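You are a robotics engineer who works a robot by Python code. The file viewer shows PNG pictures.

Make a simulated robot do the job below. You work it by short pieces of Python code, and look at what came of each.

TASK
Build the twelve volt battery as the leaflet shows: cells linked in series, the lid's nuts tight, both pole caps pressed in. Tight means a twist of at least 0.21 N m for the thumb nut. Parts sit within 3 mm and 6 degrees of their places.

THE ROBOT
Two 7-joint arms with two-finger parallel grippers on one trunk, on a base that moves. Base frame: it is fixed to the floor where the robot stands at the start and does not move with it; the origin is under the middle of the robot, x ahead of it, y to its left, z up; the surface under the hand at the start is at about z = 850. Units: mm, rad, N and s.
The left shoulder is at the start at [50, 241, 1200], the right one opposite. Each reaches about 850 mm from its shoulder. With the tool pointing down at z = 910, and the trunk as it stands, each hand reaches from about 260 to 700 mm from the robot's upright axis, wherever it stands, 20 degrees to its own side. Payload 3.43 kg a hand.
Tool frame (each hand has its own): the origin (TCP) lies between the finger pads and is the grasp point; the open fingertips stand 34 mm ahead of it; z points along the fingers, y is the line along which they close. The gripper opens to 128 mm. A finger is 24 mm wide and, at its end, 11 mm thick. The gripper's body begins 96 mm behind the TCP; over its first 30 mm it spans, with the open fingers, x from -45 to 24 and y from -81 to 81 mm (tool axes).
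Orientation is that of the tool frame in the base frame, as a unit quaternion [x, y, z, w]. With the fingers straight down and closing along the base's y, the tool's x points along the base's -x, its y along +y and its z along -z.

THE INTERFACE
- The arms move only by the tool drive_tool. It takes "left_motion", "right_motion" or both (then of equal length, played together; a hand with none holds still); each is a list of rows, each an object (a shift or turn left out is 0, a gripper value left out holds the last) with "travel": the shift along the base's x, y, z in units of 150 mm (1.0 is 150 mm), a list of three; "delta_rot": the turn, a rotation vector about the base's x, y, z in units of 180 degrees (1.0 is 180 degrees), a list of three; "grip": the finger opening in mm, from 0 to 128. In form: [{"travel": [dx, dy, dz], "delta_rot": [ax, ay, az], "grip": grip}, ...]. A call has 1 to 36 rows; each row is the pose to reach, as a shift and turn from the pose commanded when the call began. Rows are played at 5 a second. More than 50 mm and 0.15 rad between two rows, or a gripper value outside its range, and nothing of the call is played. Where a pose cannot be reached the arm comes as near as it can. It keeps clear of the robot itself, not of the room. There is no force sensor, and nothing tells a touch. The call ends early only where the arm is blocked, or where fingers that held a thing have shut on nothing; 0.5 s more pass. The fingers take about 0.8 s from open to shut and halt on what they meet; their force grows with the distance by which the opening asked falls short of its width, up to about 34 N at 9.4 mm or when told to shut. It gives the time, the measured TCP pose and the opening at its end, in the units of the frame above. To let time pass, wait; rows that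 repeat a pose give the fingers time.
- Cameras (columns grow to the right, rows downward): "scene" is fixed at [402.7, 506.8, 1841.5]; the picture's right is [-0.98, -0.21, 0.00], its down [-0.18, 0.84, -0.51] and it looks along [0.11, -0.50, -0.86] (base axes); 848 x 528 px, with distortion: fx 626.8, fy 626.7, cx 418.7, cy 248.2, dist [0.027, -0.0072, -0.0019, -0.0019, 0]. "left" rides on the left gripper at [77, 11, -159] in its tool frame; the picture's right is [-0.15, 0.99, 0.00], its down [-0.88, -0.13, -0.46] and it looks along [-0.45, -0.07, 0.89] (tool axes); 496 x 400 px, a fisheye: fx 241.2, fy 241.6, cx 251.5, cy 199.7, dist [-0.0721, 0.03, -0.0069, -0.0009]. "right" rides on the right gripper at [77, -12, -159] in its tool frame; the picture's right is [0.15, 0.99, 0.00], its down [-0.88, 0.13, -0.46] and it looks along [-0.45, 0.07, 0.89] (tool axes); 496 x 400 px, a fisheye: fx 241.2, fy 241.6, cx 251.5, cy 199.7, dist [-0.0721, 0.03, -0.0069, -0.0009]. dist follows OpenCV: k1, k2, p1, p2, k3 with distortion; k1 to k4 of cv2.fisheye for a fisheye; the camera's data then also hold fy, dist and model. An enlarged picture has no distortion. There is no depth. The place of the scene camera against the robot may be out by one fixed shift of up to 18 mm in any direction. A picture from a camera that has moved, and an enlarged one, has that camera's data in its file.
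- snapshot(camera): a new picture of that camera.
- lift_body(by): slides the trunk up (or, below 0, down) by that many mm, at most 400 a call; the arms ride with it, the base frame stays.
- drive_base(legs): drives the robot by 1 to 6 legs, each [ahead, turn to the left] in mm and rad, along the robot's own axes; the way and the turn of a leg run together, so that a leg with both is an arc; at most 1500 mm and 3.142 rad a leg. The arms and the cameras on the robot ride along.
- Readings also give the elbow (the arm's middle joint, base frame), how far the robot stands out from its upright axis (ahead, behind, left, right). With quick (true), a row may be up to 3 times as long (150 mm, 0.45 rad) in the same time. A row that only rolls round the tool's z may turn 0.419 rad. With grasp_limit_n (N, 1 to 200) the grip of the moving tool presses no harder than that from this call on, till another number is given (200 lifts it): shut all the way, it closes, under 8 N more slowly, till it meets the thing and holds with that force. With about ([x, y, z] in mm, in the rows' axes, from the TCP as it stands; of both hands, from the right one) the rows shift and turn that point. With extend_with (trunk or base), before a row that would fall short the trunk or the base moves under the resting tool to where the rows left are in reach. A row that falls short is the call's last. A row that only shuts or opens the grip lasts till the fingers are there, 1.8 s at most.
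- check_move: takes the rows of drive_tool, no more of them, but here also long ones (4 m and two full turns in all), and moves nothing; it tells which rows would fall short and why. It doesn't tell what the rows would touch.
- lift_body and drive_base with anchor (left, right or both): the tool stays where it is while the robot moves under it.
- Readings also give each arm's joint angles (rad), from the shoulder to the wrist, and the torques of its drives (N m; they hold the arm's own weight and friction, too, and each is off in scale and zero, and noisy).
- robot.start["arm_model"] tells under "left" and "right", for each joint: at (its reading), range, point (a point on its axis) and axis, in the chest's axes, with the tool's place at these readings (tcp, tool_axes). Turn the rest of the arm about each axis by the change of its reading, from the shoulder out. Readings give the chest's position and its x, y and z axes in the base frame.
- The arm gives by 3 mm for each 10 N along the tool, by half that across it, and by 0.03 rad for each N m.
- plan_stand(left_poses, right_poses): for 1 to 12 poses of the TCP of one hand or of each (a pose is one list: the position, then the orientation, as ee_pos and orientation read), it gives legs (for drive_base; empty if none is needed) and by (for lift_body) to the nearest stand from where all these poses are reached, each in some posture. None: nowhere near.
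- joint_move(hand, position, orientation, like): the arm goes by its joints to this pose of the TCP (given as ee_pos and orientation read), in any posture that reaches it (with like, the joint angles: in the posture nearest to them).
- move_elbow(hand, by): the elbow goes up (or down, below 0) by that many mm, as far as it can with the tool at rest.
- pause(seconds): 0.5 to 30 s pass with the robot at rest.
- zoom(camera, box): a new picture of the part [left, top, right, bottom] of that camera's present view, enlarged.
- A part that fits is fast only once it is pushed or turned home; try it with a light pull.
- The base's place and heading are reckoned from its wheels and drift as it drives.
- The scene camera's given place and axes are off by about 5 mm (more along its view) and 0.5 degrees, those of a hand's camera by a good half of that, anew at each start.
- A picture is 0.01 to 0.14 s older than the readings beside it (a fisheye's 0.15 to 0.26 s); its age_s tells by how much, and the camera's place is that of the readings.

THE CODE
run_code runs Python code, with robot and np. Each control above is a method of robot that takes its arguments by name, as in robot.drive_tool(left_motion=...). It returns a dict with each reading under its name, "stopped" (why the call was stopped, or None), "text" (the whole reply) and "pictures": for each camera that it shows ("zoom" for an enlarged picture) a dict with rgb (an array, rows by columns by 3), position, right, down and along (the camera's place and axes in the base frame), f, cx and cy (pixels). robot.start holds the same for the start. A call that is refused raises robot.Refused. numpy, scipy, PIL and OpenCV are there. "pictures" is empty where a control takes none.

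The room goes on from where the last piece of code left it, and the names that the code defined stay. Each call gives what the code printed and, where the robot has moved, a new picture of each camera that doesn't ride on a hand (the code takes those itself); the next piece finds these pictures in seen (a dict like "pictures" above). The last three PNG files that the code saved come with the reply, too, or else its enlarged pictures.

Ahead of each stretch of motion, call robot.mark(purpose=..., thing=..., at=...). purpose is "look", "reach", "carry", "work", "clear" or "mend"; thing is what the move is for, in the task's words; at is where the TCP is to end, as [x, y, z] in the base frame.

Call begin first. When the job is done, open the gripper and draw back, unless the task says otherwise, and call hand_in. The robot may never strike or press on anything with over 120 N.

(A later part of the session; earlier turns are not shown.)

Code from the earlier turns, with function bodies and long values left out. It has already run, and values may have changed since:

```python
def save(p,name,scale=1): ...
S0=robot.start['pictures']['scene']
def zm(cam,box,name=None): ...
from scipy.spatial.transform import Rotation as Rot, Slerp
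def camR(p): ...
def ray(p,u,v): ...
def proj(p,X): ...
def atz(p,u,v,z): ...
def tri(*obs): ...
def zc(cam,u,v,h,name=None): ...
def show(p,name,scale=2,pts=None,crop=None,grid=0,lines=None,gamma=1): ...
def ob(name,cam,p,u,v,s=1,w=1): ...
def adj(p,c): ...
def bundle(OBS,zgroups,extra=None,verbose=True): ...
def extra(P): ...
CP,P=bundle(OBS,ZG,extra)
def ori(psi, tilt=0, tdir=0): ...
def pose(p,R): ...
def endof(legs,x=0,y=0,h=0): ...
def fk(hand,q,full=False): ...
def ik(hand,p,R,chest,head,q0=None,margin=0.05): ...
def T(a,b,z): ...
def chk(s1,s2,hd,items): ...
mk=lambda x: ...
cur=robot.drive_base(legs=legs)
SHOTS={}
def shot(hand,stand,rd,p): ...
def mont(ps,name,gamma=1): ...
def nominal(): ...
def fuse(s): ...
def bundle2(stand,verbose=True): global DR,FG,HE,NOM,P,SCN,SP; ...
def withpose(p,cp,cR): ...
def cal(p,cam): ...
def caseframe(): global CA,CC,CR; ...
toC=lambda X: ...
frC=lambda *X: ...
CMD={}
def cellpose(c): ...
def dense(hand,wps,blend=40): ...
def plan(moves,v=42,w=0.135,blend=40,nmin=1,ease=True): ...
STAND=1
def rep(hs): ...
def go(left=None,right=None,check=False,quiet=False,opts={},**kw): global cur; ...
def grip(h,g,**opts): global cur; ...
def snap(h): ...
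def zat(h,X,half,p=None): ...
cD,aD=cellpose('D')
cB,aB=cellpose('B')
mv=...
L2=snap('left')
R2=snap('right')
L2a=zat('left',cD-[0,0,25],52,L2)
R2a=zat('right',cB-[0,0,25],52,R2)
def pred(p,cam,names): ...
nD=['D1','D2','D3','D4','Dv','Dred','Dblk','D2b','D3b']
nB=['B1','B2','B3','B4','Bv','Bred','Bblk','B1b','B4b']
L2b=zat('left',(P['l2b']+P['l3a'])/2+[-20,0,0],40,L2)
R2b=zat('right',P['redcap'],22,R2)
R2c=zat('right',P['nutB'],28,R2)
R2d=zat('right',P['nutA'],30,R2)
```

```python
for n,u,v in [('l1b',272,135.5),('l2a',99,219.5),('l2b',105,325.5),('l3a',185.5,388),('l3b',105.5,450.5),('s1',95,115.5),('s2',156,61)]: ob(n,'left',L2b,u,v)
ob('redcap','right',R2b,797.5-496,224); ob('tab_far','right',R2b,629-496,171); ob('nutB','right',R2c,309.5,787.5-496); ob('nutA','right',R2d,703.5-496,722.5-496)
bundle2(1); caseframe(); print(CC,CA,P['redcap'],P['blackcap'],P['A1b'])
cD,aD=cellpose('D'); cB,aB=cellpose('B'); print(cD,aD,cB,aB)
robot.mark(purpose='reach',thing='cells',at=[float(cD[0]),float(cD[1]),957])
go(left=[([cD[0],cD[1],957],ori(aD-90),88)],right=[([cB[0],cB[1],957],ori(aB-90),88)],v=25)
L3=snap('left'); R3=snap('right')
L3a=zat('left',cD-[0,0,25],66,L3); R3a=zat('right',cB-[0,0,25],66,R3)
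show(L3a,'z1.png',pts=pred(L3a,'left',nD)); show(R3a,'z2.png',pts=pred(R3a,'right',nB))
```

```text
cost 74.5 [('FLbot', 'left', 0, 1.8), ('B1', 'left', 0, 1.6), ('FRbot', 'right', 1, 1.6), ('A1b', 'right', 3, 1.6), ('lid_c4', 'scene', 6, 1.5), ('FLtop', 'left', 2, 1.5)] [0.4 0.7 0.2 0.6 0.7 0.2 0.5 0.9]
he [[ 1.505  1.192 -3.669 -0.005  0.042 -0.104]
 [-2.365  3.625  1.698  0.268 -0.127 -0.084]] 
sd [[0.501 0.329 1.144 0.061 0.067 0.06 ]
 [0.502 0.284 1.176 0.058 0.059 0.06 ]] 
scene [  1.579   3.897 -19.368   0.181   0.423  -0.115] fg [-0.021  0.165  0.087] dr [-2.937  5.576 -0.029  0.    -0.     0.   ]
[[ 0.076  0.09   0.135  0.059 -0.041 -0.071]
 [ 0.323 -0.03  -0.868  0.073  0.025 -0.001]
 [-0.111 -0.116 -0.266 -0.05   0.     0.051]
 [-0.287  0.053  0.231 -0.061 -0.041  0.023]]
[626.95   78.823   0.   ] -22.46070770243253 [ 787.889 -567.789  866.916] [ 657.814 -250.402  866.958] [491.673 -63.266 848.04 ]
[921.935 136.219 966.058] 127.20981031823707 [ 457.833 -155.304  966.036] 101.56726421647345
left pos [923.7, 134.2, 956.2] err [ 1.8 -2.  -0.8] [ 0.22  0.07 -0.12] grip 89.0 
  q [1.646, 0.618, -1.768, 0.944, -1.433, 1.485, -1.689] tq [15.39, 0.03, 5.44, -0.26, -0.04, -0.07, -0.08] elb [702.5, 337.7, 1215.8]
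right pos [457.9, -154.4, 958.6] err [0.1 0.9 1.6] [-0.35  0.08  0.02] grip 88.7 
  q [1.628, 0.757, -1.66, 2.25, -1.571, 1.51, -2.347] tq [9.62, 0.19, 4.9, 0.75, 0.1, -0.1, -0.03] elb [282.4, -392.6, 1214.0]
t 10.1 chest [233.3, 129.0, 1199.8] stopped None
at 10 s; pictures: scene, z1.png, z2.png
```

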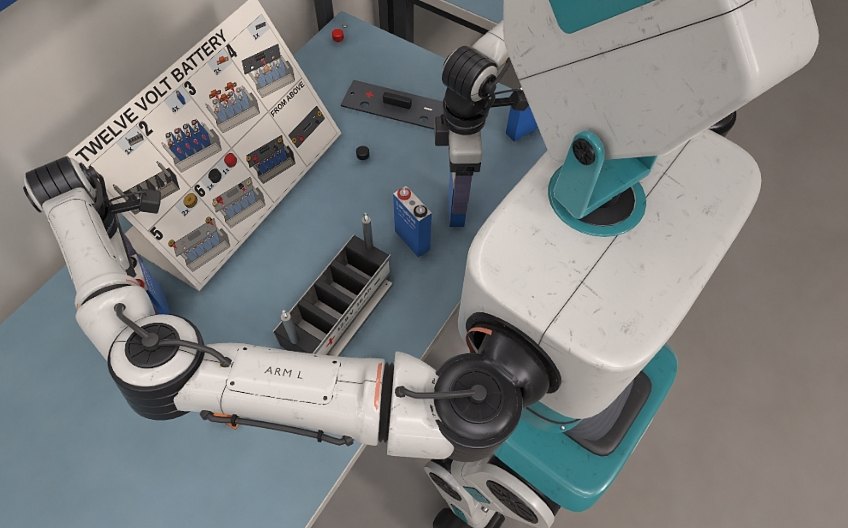

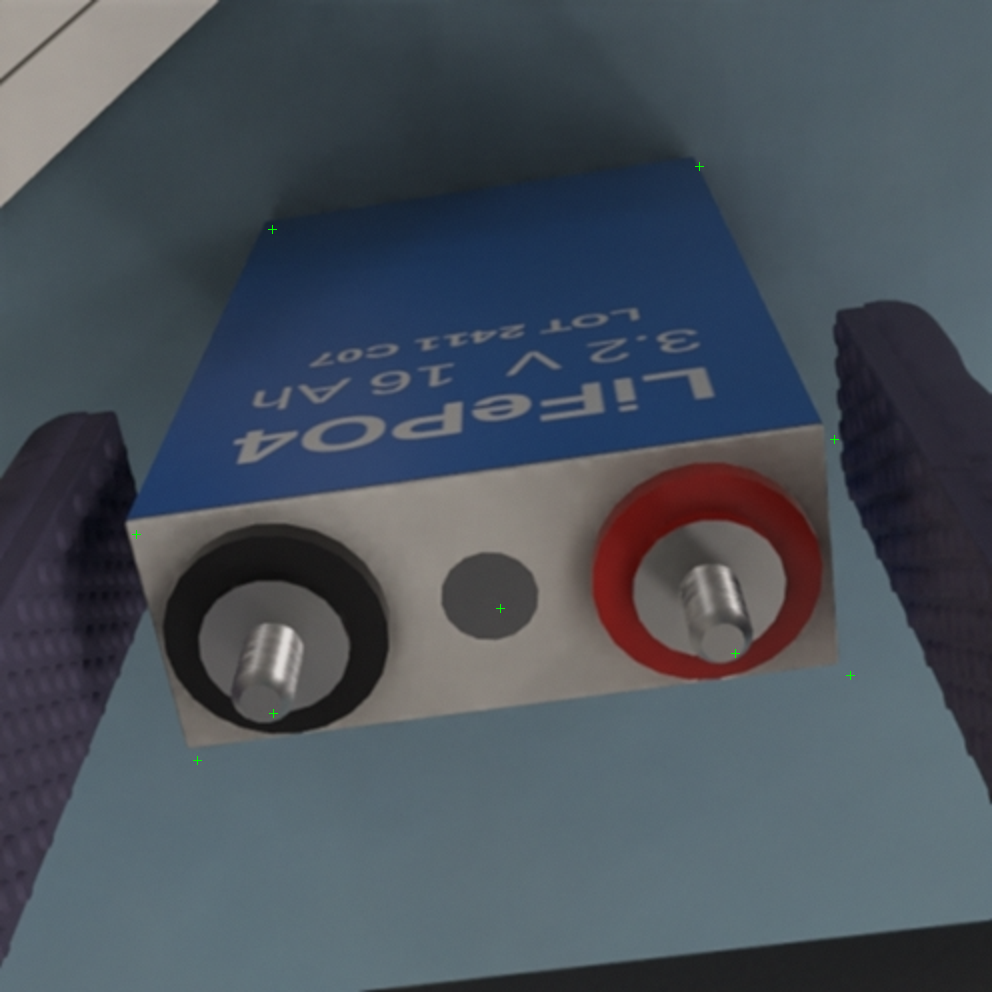

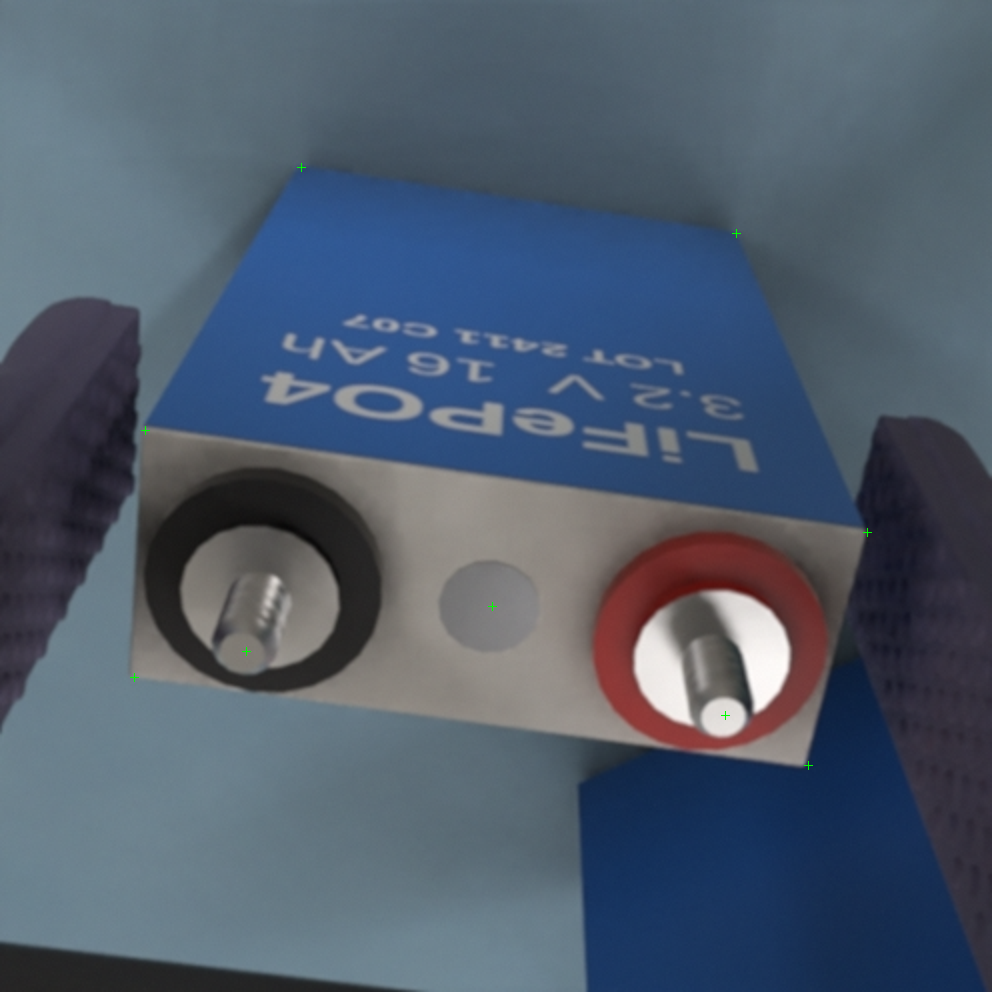

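```python
for n,u,v in [('D1',838,662),('D2',823,424),('D3',128,521),('D4',190,747),('Dv',489.5,596),('Dred',721,641),('Dblk',262,702),('D2b',694,156),('D3b',269,222)]: ob(n,'left',L3a,u,v,2,0.7)
for n,u,v in [('B1',866,531),('B2',806,767),('B3',130,678),('B4',143,428),('Bv',489.5,606),('Bred',723,717),('Bblk',243,653),('B1b',735,231),('B4b',300,165),('A4b',578,785)]: ob(n,'right',R3a,u,v,2,0.7)
bundle2(1); caseframe(); print(CC,CA)
for k in list(SP)[-2:]: print(k,SP[k][2]-CMD[k[0]][0],(SP[k][3]*CMD[k[0]][1].inv()).as_rotvec(degrees=True))
cur=robot.drive_tool(left_motion=[{'grip':58.}],right_motion=[{'grip':58.}]); CMD['left'][2]=CMD['right'][2]=58.; rep(['left','right'])
L4=snap('left'); R4=snap('right')
L4a=zat('left',cD-[0,0,25],66,L4); R4a=zat('right',cB-[0,0,25],66,R4)
show(L4a,'z1.png'); show(R4a,'z2.png')
```

```text
cost 85.6 [('FLbot', 'left', 0, 1.8), ('Dred', 'scene', 8, 1.7), ('Dblk', 'left', 2, 1.7), ('B1', 'left', 0, 1.6), ('FRbot', 'right', 1, 1.6), ('A1b', 'right', 3, 1.6)] [0.4 0.6 0.4 0.5 0.7 0.3 0.4 0.8]
he [[ 1.183  1.302 -3.078  0.013  0.02  -0.101]
 [-2.643  3.591  2.427  0.28  -0.15  -0.069]] 
sd [[0.469 0.318 1.1   0.059 0.064 0.056]
 [0.478 0.274 1.132 0.055 0.056 0.055]] 
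scene [  2.072   3.762 -20.408   0.189   0.439  -0.108] fg [-0.066 -0.082 -0.018] dr [-2.915  5.411 -0.03   0.    -0.     0.   ]
[[-0.222 -0.686 -0.508 -0.037  0.035  0.057]
 [-0.376 -0.143  0.325 -0.067 -0.033  0.01 ]
 [ 0.258  0.821  0.691 -0.023 -0.042 -0.02 ]
 [ 0.032  0.121 -0.327  0.015 -0.015  0.02 ]]
[627.13   78.504   0.   ] -22.480427133794834
('left', np.float64(853.6), np.float64(97.2), np.float64(1116.3)) [ 1.167 -0.683  0.494] [ 0.193 -0.01  -0.168]
('right', np.float64(384.7), np.float64(-181.5), np.float64(1116.7)) [0.037 0.567 0.711] [-0.289  0.049  0.089]
left pos [923.5, 134.5, 956.1] err [ 1.6 -1.7 -0.9] [ 0.22  0.07 -0.12] grip 70.0 
  q [1.646, 0.62, -1.768, 0.948, -1.433, 1.484, -1.688] tq [15.47, -0.76, 5.7, -0.61, 0.08, -0.1, -0.24] elb [703.0, 340.2, 1218.2]
right pos [457.9, -154.6, 958.5] err [0.1 0.7 1.5] [-0.34 -0.03  0.02] grip 69.8 
  q [1.628, 0.759, -1.66, 2.25, -1.571, 1.508, -2.349] tq [10.02, -0.6, 5.1, 0.73, 0.34, -0.06, -0.06] elb [281.0, -393.6, 1213.8]
t 11.1 chest [233.3, 129.0, 1199.7] stopped None
at 11 s; pictures: scene, z1.png, z2.png
```

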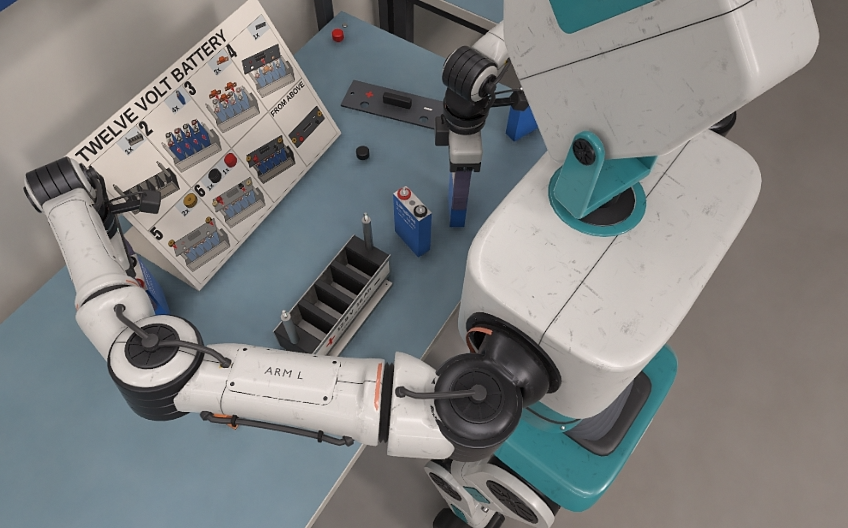

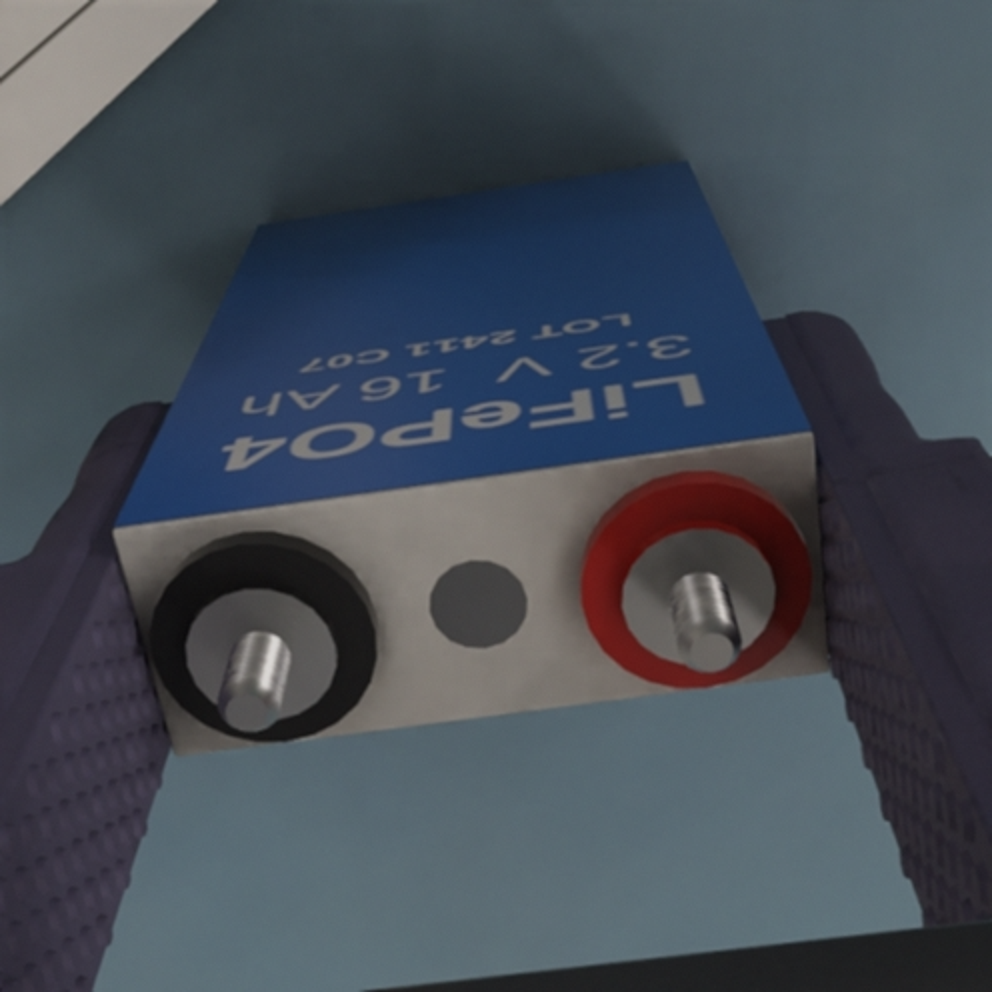

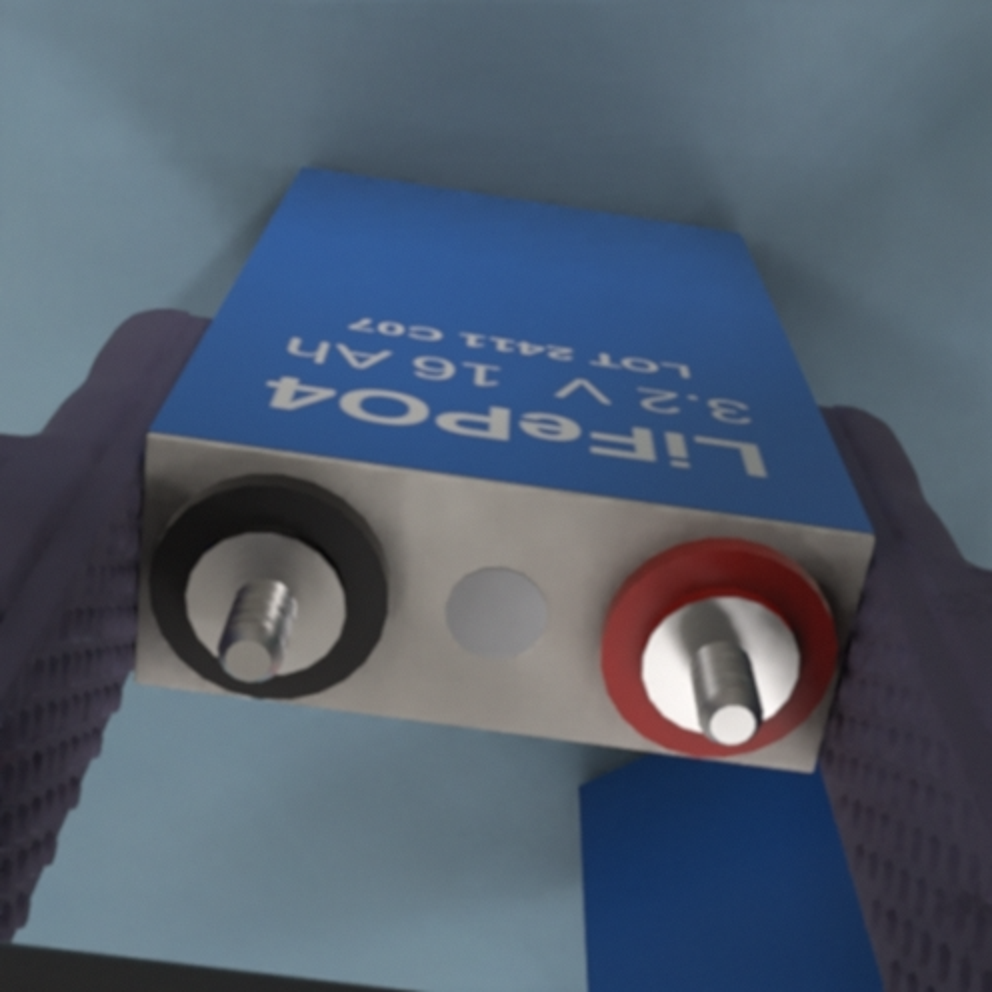

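```python
PITCH=43.5; SL={1:1.5*PITCH,2:.5*PITCH,3:-.5*PITCH,4:-1.5*PITCH}
p=CMD['right'][0]
mv=dict(right=[([p[0],p[1],1030],),([p[0],p[1],1140],ori(aB-90-30)),(frC(0,SL[4],1140),ori(CA-90)),(frC(0,SL[4],1023),)],blend=[0,40,14])
print(robot.check_move(**plan({'right':mv['right']},blend=mv['blend'])[0])['text'])
robot.mark(purpose='carry',thing='cell',at=frC(0,SL[4],960).tolist())
go(**mv)
R5=snap('right'); R5a=zat('right',frC(0,SL[4]+5,960),72,R5); show(R5a,'z1.png',gamma=0.7)
S5=zat('scene',frC(0,SL[4],925),44); save(S5,'z2.png'); show(R5,'z3.png')
```

```text
every row is in reach
right pos [602.3, 18.1, 1022.9] err [ 0.1 -0.1 -0.1] [-0.13  0.19 -0.2 ] grip 58.5 
  q [2.032, -0.04, -1.868, 1.566, -1.089, 1.295, -0.202] tq [11.85, 3.22, 5.24, -1.61, 0.16, -0.14, -0.02] elb [424.9, -212.0, 1331.8]
t 16.2 chest [233.3, 129.1, 1199.5] stopped None
at 16 s; pictures: scene, z1.png, z2.png, z3.png
```

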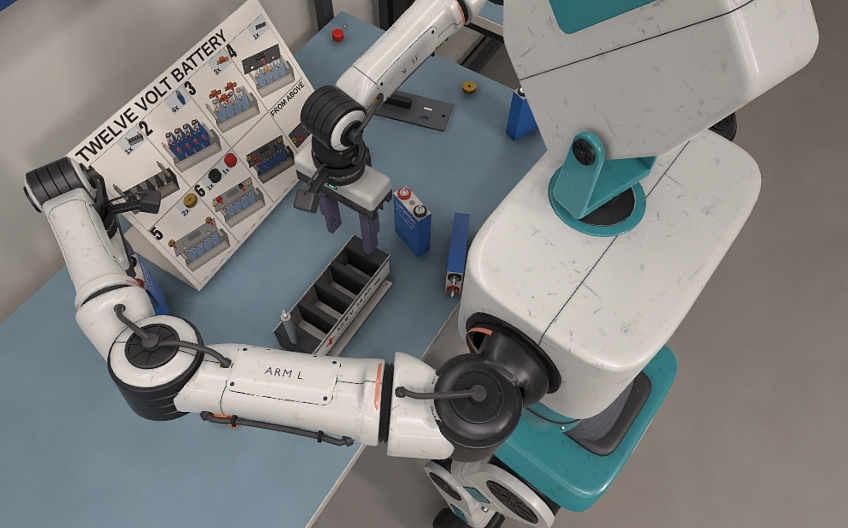

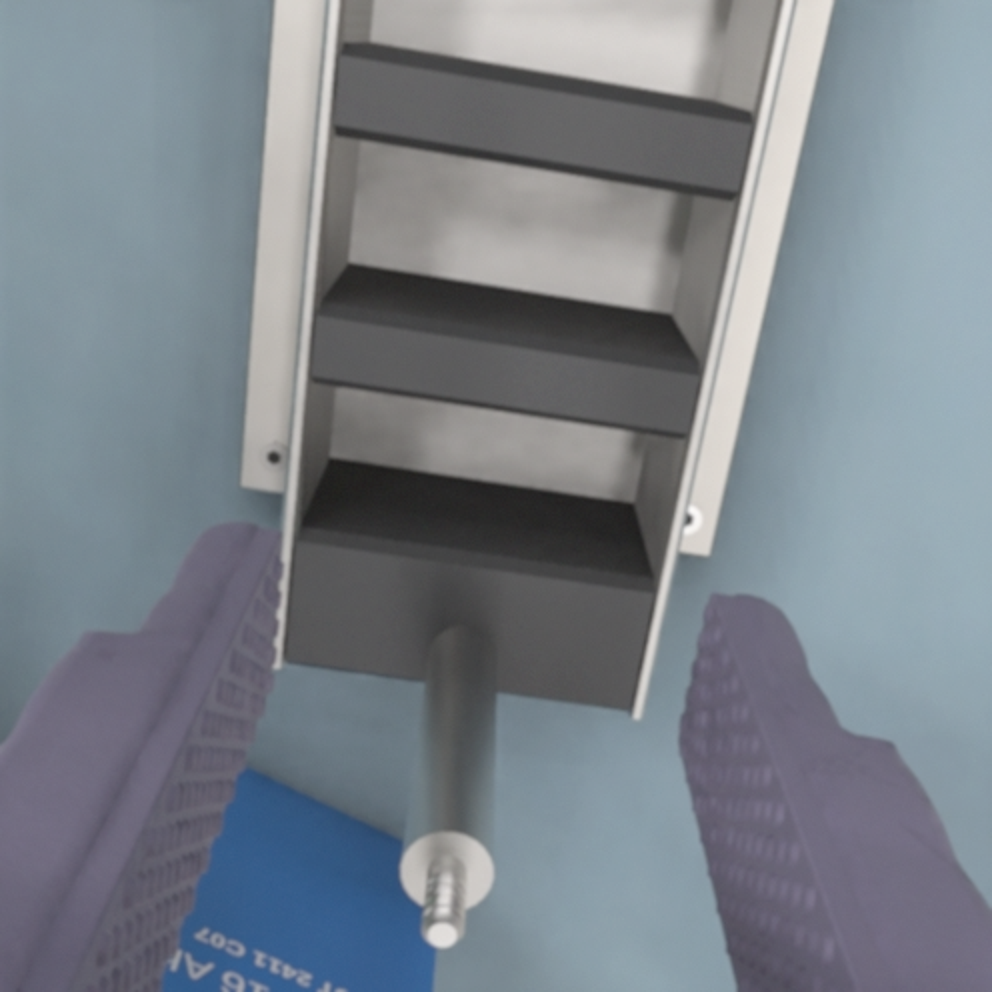

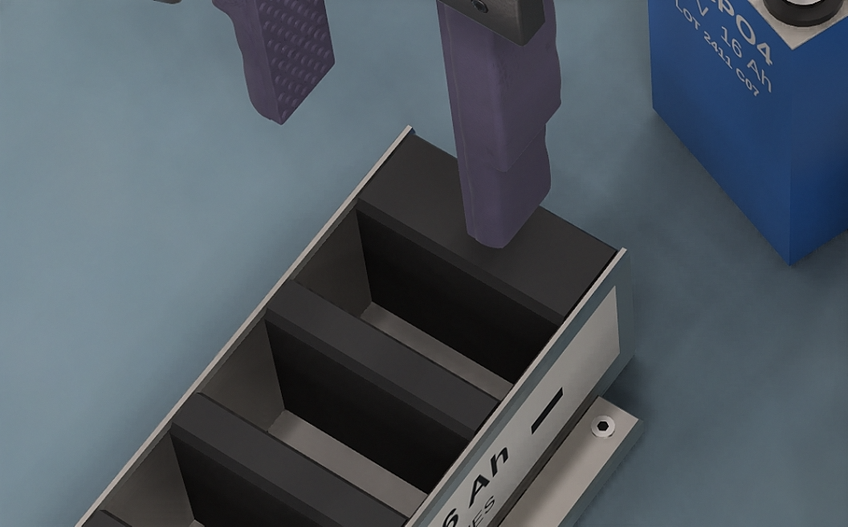

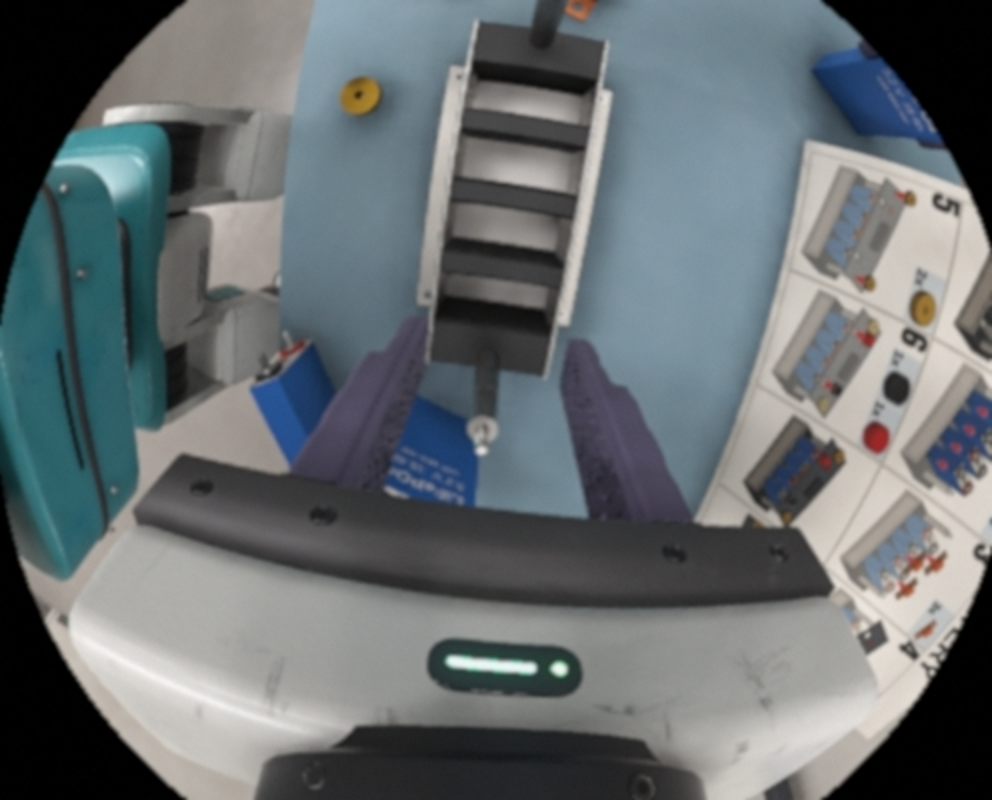

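```python
print(cur['text'])
S6=zc('scene',440,245,62,'z1.png')
show(S6,'z1.png',1.5,pts=pred(S6,'scene',['A1','A2','A3','A4','A2b','B1b','B2b']))
R5b=zc('right',150,200,45); show(R5b,'z2.png')
L5a=zc('left',251,200,66); show(L5a,'z3.png')
rows,poses=None,None
```

```text
clock: 16.2
left_ee_pos: [923.6, 134.4, 956.1]
left_orientation: [-0.318, 0.948, 0.002, 0.0]
left_gripper_width: 70.0
left_joint angles: [1.646, 0.62, -1.768, 0.946, -1.433, 1.485, -1.688]
left_joint torques: [15.15, -0.61, 5.83, 0.01, 0.06, -0.19, -0.1]
left_elbow: [703.0, 340.2, 1218.2]
right_ee_pos: [602.3, 18.1, 1022.9]
right_orientation: [0.832, 0.554, -0.002, 0.0]
right_gripper_width: 58.5
right_joint angles: [2.032, -0.04, -1.868, 1.566, -1.089, 1.295, -0.202]
right_joint torques: [11.85, 3.22, 5.24, -1.61, 0.16, -0.14, -0.02]
right_elbow: [424.9, -212.0, 1331.8]
right joints allow a turn about the tool's z of: [2.618, -2.793]
trunk travel left (down, up): [-372.0, 29.0]
robot x, y, heading: [231.5, 131.3, -0.493]
stands out: [673.0, 280.0, 468.0, 294.0]
chest position: [233.3, 129.1, 1199.5]
chest axes: [[0.8806, -0.4739, 0.0], [0.4739, 0.8806, -0.0001], [0.0, 0.0001, 1.0]]
at 16 s; pictures: z1.png, z2.png, z3.png
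```

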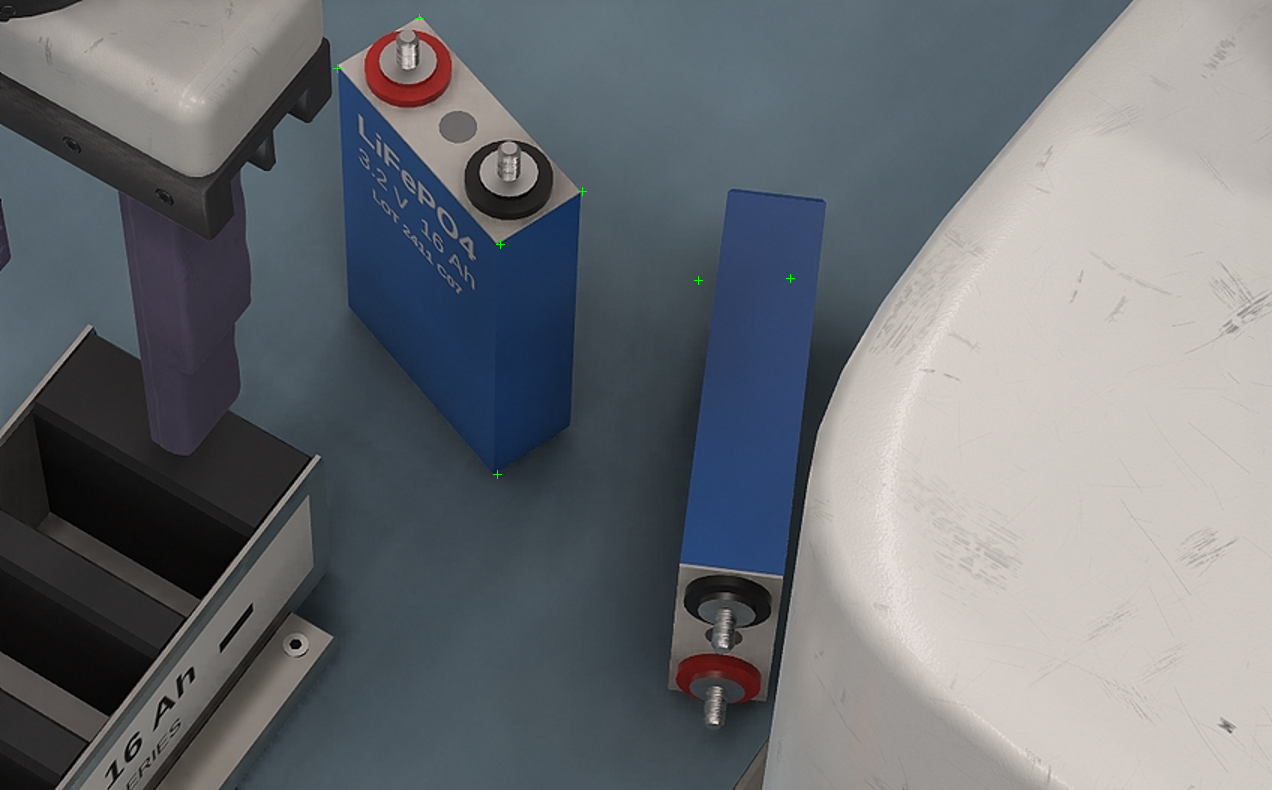

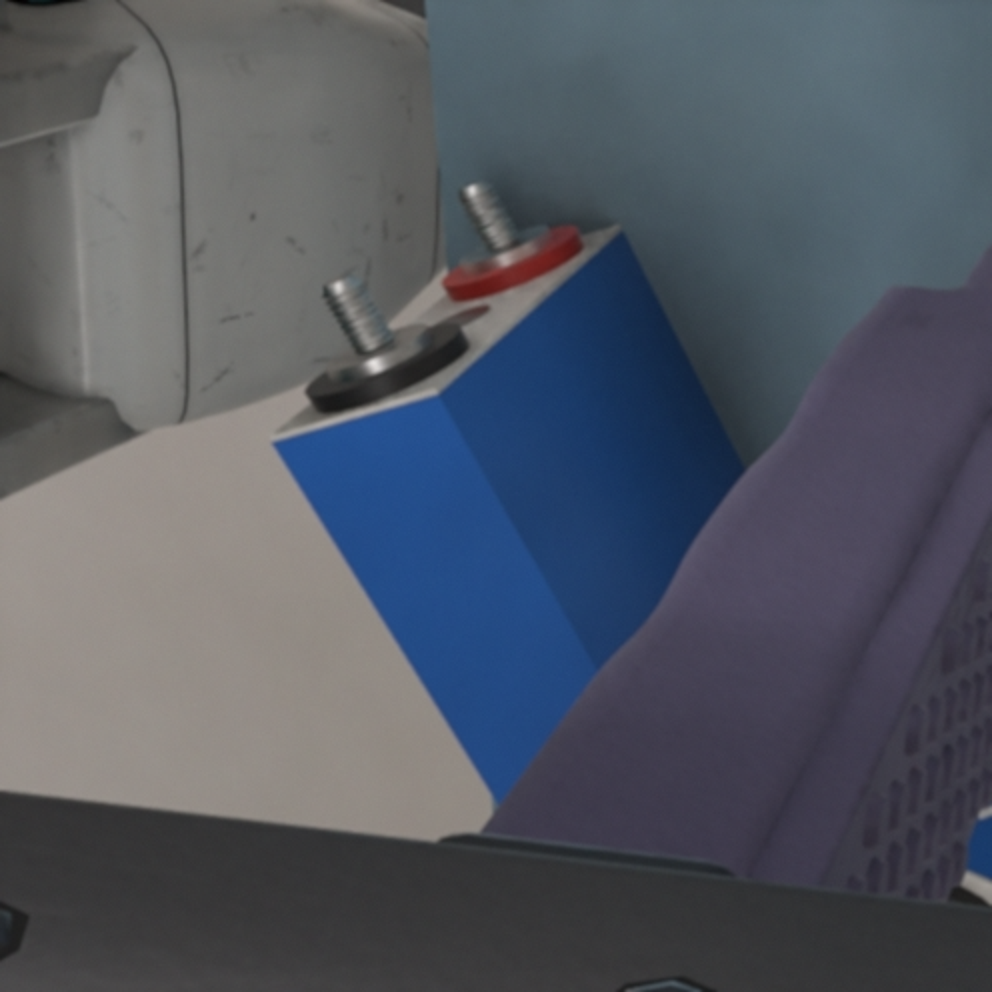

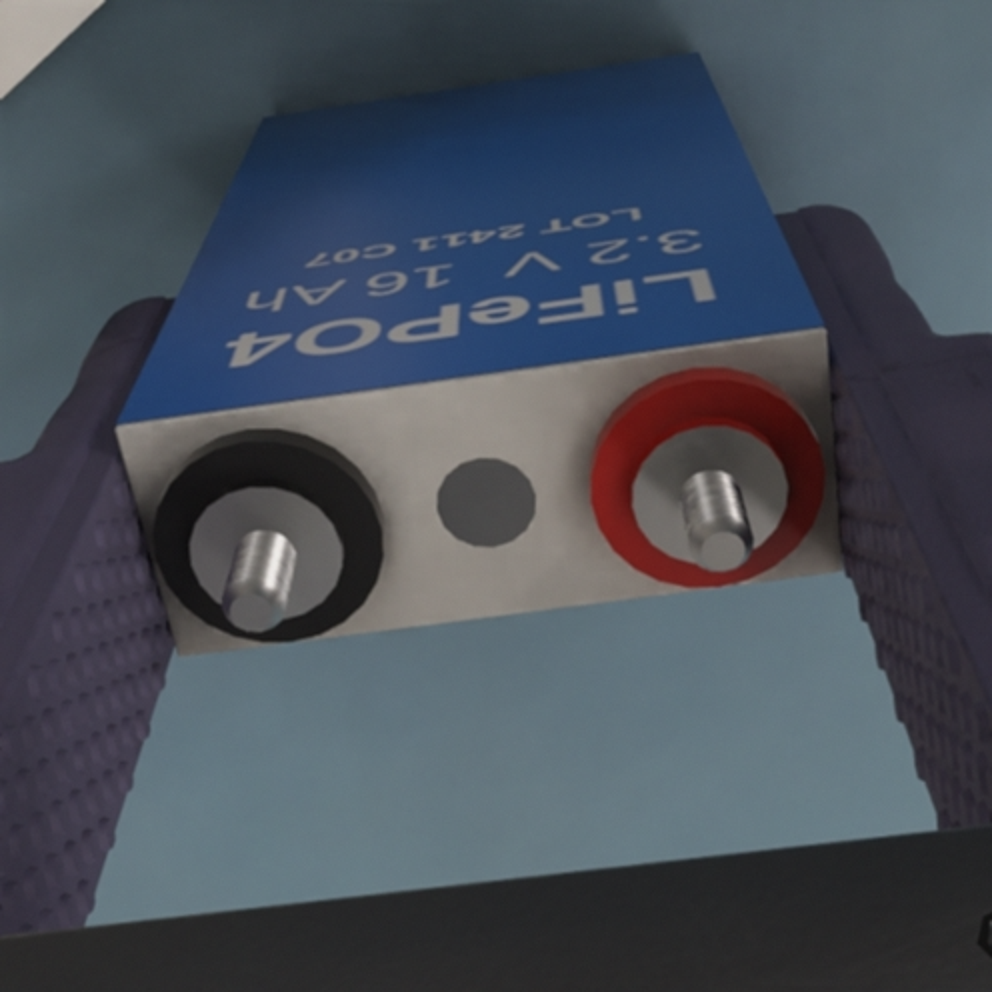

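```python
p=CMD['left'][0].copy()
robot.mark(purpose='carry',thing='cell',at=frC(0,SL[1],960).tolist())
grip('left',0)
go(left=[(p+[0,0,10],)],v=5)
L6a=zc('left',251,200,66); shot('left',1,cur,L6a); show(L6a,'z1.png')
```

```text
left pos [923.6, 134.4, 956.1] err [ 1.7 -1.8 -0.9] [ 0.22  0.07 -0.12] grip 70.0 
  q [1.646, 0.62, -1.768, 0.946, -1.433, 1.485, -1.688] tq [15.27, -0.7, 5.5, -0.65, 0.14, -0.1, -0.14] elb [703.0, 340.2, 1218.2]
t 16.5 chest [233.3, 129.1, 1199.5] stopped None
left pos [921.9, 136.2, 966.3] err [-0.  -0.  -0.7] [ 0.33  0.11 -0.12] grip 70.0 
  q [1.674, 0.618, -1.785, 0.948, -1.415, 1.497, -1.688] tq [18.03, -0.97, 6.24, -1.34, 0.12, -0.13, -0.17] elb [701.3, 336.8, 1223.2]
t 17.9 chest [233.8, 129.1, 1199.3] stopped None
at 18 s; pictures: scene, z1.png
```

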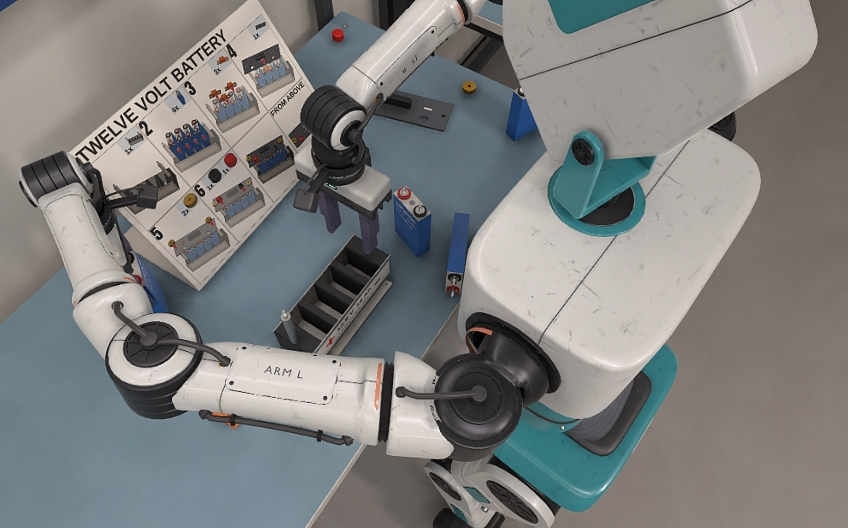

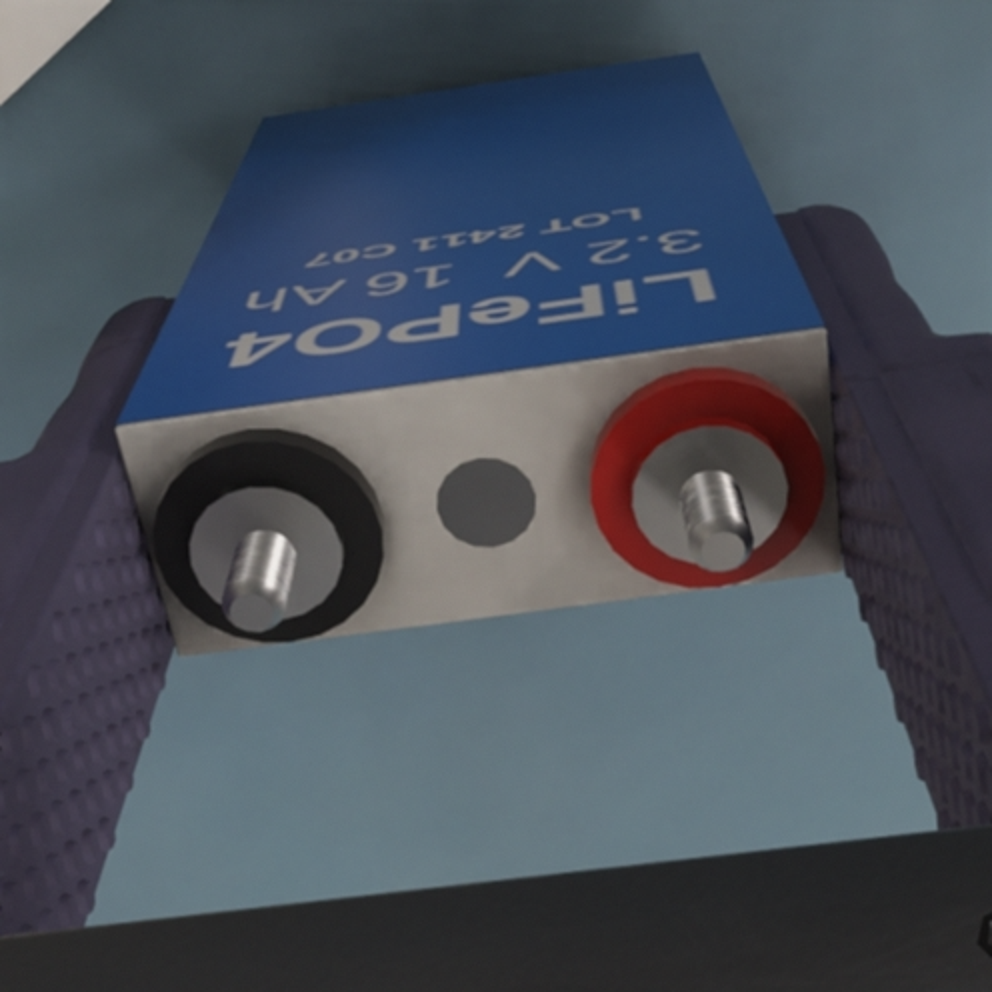

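```python
for n,u,v in [('postRtip',442,934),('postRsh',447,871),('BRtop',641,719),('s5',274,457)]: ob(n,'right',R5a,u,v,2,0.7)
for n,u,v in [('FRtop',627,251),('s5',603,426)]: ob(n,'scene',S5,u,v)
for n,u,v in [('A1',582,191),('A2',500,244),('A3',337,67),('A4',420,17),('A2b',497,474),('A1b',570,425),('A3b',349,305)]: ob(n,'scene',S6,u,v,1.5,0.7)
s6=cal(S6,'scene'); ZT=848.3
LB=np.array([atz(s6,(u+.5)/1.5-.5,(v+.5)/1.5-.5,ZT+70) for u,v in [(728,189),(826,200),(783,575),(679,565)]]); print(LB,np.linalg.norm(LB-np.roll(LB,1,0),axis=1))
print(tri((s6,679/1.5,565/1.5),(cal(R5b,'right'),439/2,394/2)),tri((s6,783/1.5,575/1.5),(cal(R5b,'right'),272/2,441/2)))
R5c=zc('right',240,65,65); shot('right',1,cur,R5c); show(R5c,'z1.png',gamma=0.7,pts=pred(R5c,'right',['nutA','FLtop','BLtop','s3']))
print(R5c['position'],R5a['position'])
```

```text
[[ 457.045 -103.601  918.3  ]
 [ 430.187 -104.99   918.3  ]
 [ 424.834   12.642  918.3  ]
 [ 451.677   14.698  918.3  ]] [118.42   26.894 117.754  26.921]
(array([451.251,  13.58 , 918.519]), [1.19, 1.19]) (array([424.573,  12.398, 919.052]), [0.66, 0.66])
[ 620.1   93.6 1183.1] [ 619.9   93.4 1183. ]
at 18 s; pictures: z1.png
```

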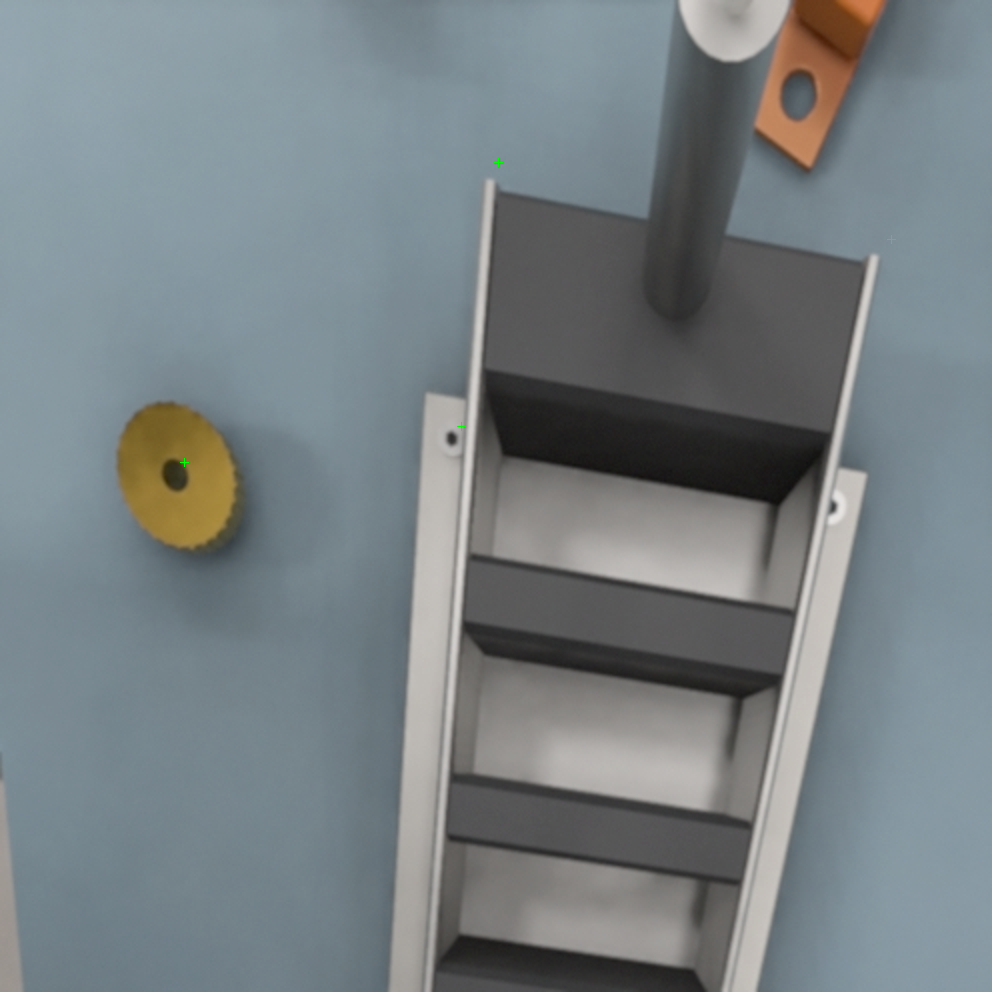

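```python
R5c['position']=R5a['position']; [SHOTS.pop(k) for k in list(SHOTS) if k[0]=='right' and abs(k[1]-620.1)<.01]
for n,u,v in [('nutA',175,474),('s3',451.5,438),('FLtop',485,180),('BLtop',879,256),('l2a',799,95)]: ob(n,'right',R5c,u,v,2,0.7)
bundle2(1); caseframe(); print(CC,CA)
for k in SP:
    s=SHOTS[k]; print(k[0],s['tp'],'true-read',(SP[k][2]-s['tp']).round(1),(SP[k][3]*s['tR'].inv()).as_rotvec(degrees=True).round(2),'cam in tool',s['tR'].inv().apply(s['cp']-s['tp']).round(1))
```

```text
cost 100.4 [('FLtop', 'left', 2, 1.9), ('Dred', 'scene', 12, 1.8), ('Dblk', 'left', 2, 1.8), ('FLbot', 'left', 0, 1.7), ('B1', 'left', 0, 1.6), ('FRbot', 'right', 1, 1.6)] [0.4 0.6 0.4 0.6 1.  0.7 0.9 0.6]
he [[ 2.33   1.632 -5.482  0.032 -0.004 -0.094]
 [-1.487  3.475 -0.124  0.29  -0.168 -0.049]] 
sd [[0.379 0.305 0.929 0.057 0.062 0.055]
 [0.372 0.259 0.933 0.052 0.052 0.052]] 
scene [  0.934   3.854 -17.971   0.193   0.448  -0.093] fg [0.104 0.856 0.371] dr [-2.937  5.206 -0.03   0.    -0.     0.   ]
[[ 0.    -0.    -0.    -0.    -0.    -0.   ]
 [-0.    -0.     0.    -0.    -0.     0.   ]
 [ 1.142  0.545 -0.234  0.019 -0.057 -0.023]
 [ 0.     0.     0.    -0.    -0.     0.   ]]
[625.881  78.318   0.   ] -22.49809194813035
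left [ 462.3  211.8 1174.1] true-read [-1.  -0.1 -0. ] [0.09 0.02 0.05] cam in tool [  78.8   11.1 -159.3]
right [ 411.6 -156.  1186.8] true-read [-0.6 -0.   0.4] [-0.08 -0.01 -0.07] cam in tool [  78.7  -11.7 -158. ]
left [ 739.8   97.7 1173.9] true-read [ 0.2 -0.7 -0. ] [ 0.06 -0.01 -0.04] cam in tool [  76.5   11.9 -158.9]
right [ 522.4 -202.4 1187.9] true-read [-0.4 -0.5 -0.5] [ 0.03 -0.02 -0.05] cam in tool [  78.4  -11.8 -159.6]
left [ 921.9  135.5 1030.4] true-read [-0.2  0.  -0.2] [-0.07  0.02  0.03] cam in tool [  76.2   12.  -159.6]
right [ 458.5 -154.7 1029.9] true-read [-0.7 -0.1  0.7] [-0.11  0.    0.03] cam in tool [  77.4  -11.8 -159.6]
left [923.7 134.2 956.2] true-read [-0.8  1.6  1.3] [-0.02 -0.06 -0.05] cam in tool [  78.    13.4 -160.1]
right [ 457.9 -154.4  958.6] true-read [-0.1 -0.2 -0.9] [ 0.05 -0.05  0.06] cam in tool [  77.6  -12.7 -157.8]
left [923.5 134.5 956.1] true-read [-0.9  0.6  0.6] [-0.01 -0.04 -0.02] cam in tool [  78.    13.4 -160.1]
right [ 457.9 -154.6  958.5] true-read [-0.  -0.5 -0.6] [0.04 0.02 0.04] cam in tool [  77.4  -12.9 -157.9]
right [ 602.3   18.1 1022.9] true-read [0.2 0.2 0.4] [ 0.03 -0.09 -0.06] cam in tool [  75.7  -13.2 -160.3]
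left [921.9 136.2 966.3] true-read [ 0.2 -0.6  0.6] [ 0.01 -0.05  0.01] cam in tool [  77.7   10.1 -160.2]
at 18 s; pictures: none, as the robot has not moved
```

```python
def shot(hand,stand,rd,p,free=True):
    key=(hand,)+tuple(np.round(p['position'],1))
    SHOTS[key]=dict(hand=hand,stand=stand,tp=np.array(rd[hand+'_ee_pos'],float),tR=Rot.from_quat(rd[hand+'_orientation']),cp=np.array(p['position'],float),cR=Rot.from_matrix(camR(p)),cmd=CMD[hand][0].copy(),cmdR=CMD[hand][1])
    return key
def fuse(s):
    n=NOM[s['hand']]; R2=s['cR']*n[1].inv(); R=Rot.concatenate([R2,s['tR']]).mean()
    p=(s['tp']+s['cp']-R.apply(n[0]))/2
    if 'cmd' in s and np.linalg.norm(p-s['cmd'])<3: p=np.r_[((2*p+s['cmd'])/3)[:2],p[2]]
    return p,R
cA,aA=cellpose('A')
p=CMD['left'][0]
mv=dict(left=[([p[0]-8,p[1]+4,1035],),(frC(125,SL[1],1040),ori(CA+90)),(frC(0,SL[1],1040),),(frC(0,SL[1],1024),)],
        right=[(frC(-4,-100,1052),ori(CA-94),96),([cA[0],cA[1],1030],ori(aA-90),96)],blend={'left':[35,50,8],'right':30},v=28)
go(check=True,**mv)
robot.mark(purpose='carry',thing='cell',at=frC(0,SL[1],960).tolist())
go(**mv)
L7=snap('left'); L7a=zc('left',251,185,72); show(L7a,'z1.png',gamma=0.7)
R7=snap('right'); R7a=zat('right',cA-[0,0,25],52,R7); nA=['A1','A2','A3','A4','Av','Ared','Ablk','A2b','A3b']; show(R7a,'z2.png',pts=pred(R7a,'right',nA))
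S7=zat('scene',frC(0,SL[1],925),44); save(S7,'z3.png')
```

```text
15 rows: every row is in reach
left pos [649.4, 136.9, 1023.7] err [-1.4 -1.7 -0.3] [ 0.06 -0.1   0.07] grip 70.0 
  q [1.937, 0.93, -1.772, 2.168, -1.339, 1.531, -0.26] tq [10.75, -2.01, 7.3, -1.1, 0.11, 0.01, -0.21] elb [670.1, 437.9, 1265.7]
right pos [526.7, -77.6, 1030.2] err [ 1.2 -0.5  0.2] [-0.05  0.1   0.13] grip 93.7 
  q [2.166, 0.33, -1.965, 1.974, -1.098, 1.216, 0.11] tq [10.35, 0.4, 4.79, -2.05, 0.17, 0.0, -0.1] elb [346.6, -298.1, 1360.8]
t 21.2 chest [233.1, 129.5, 1200.1] stopped None
at 21 s; pictures: scene, z1.png, z2.png, z3.png
```

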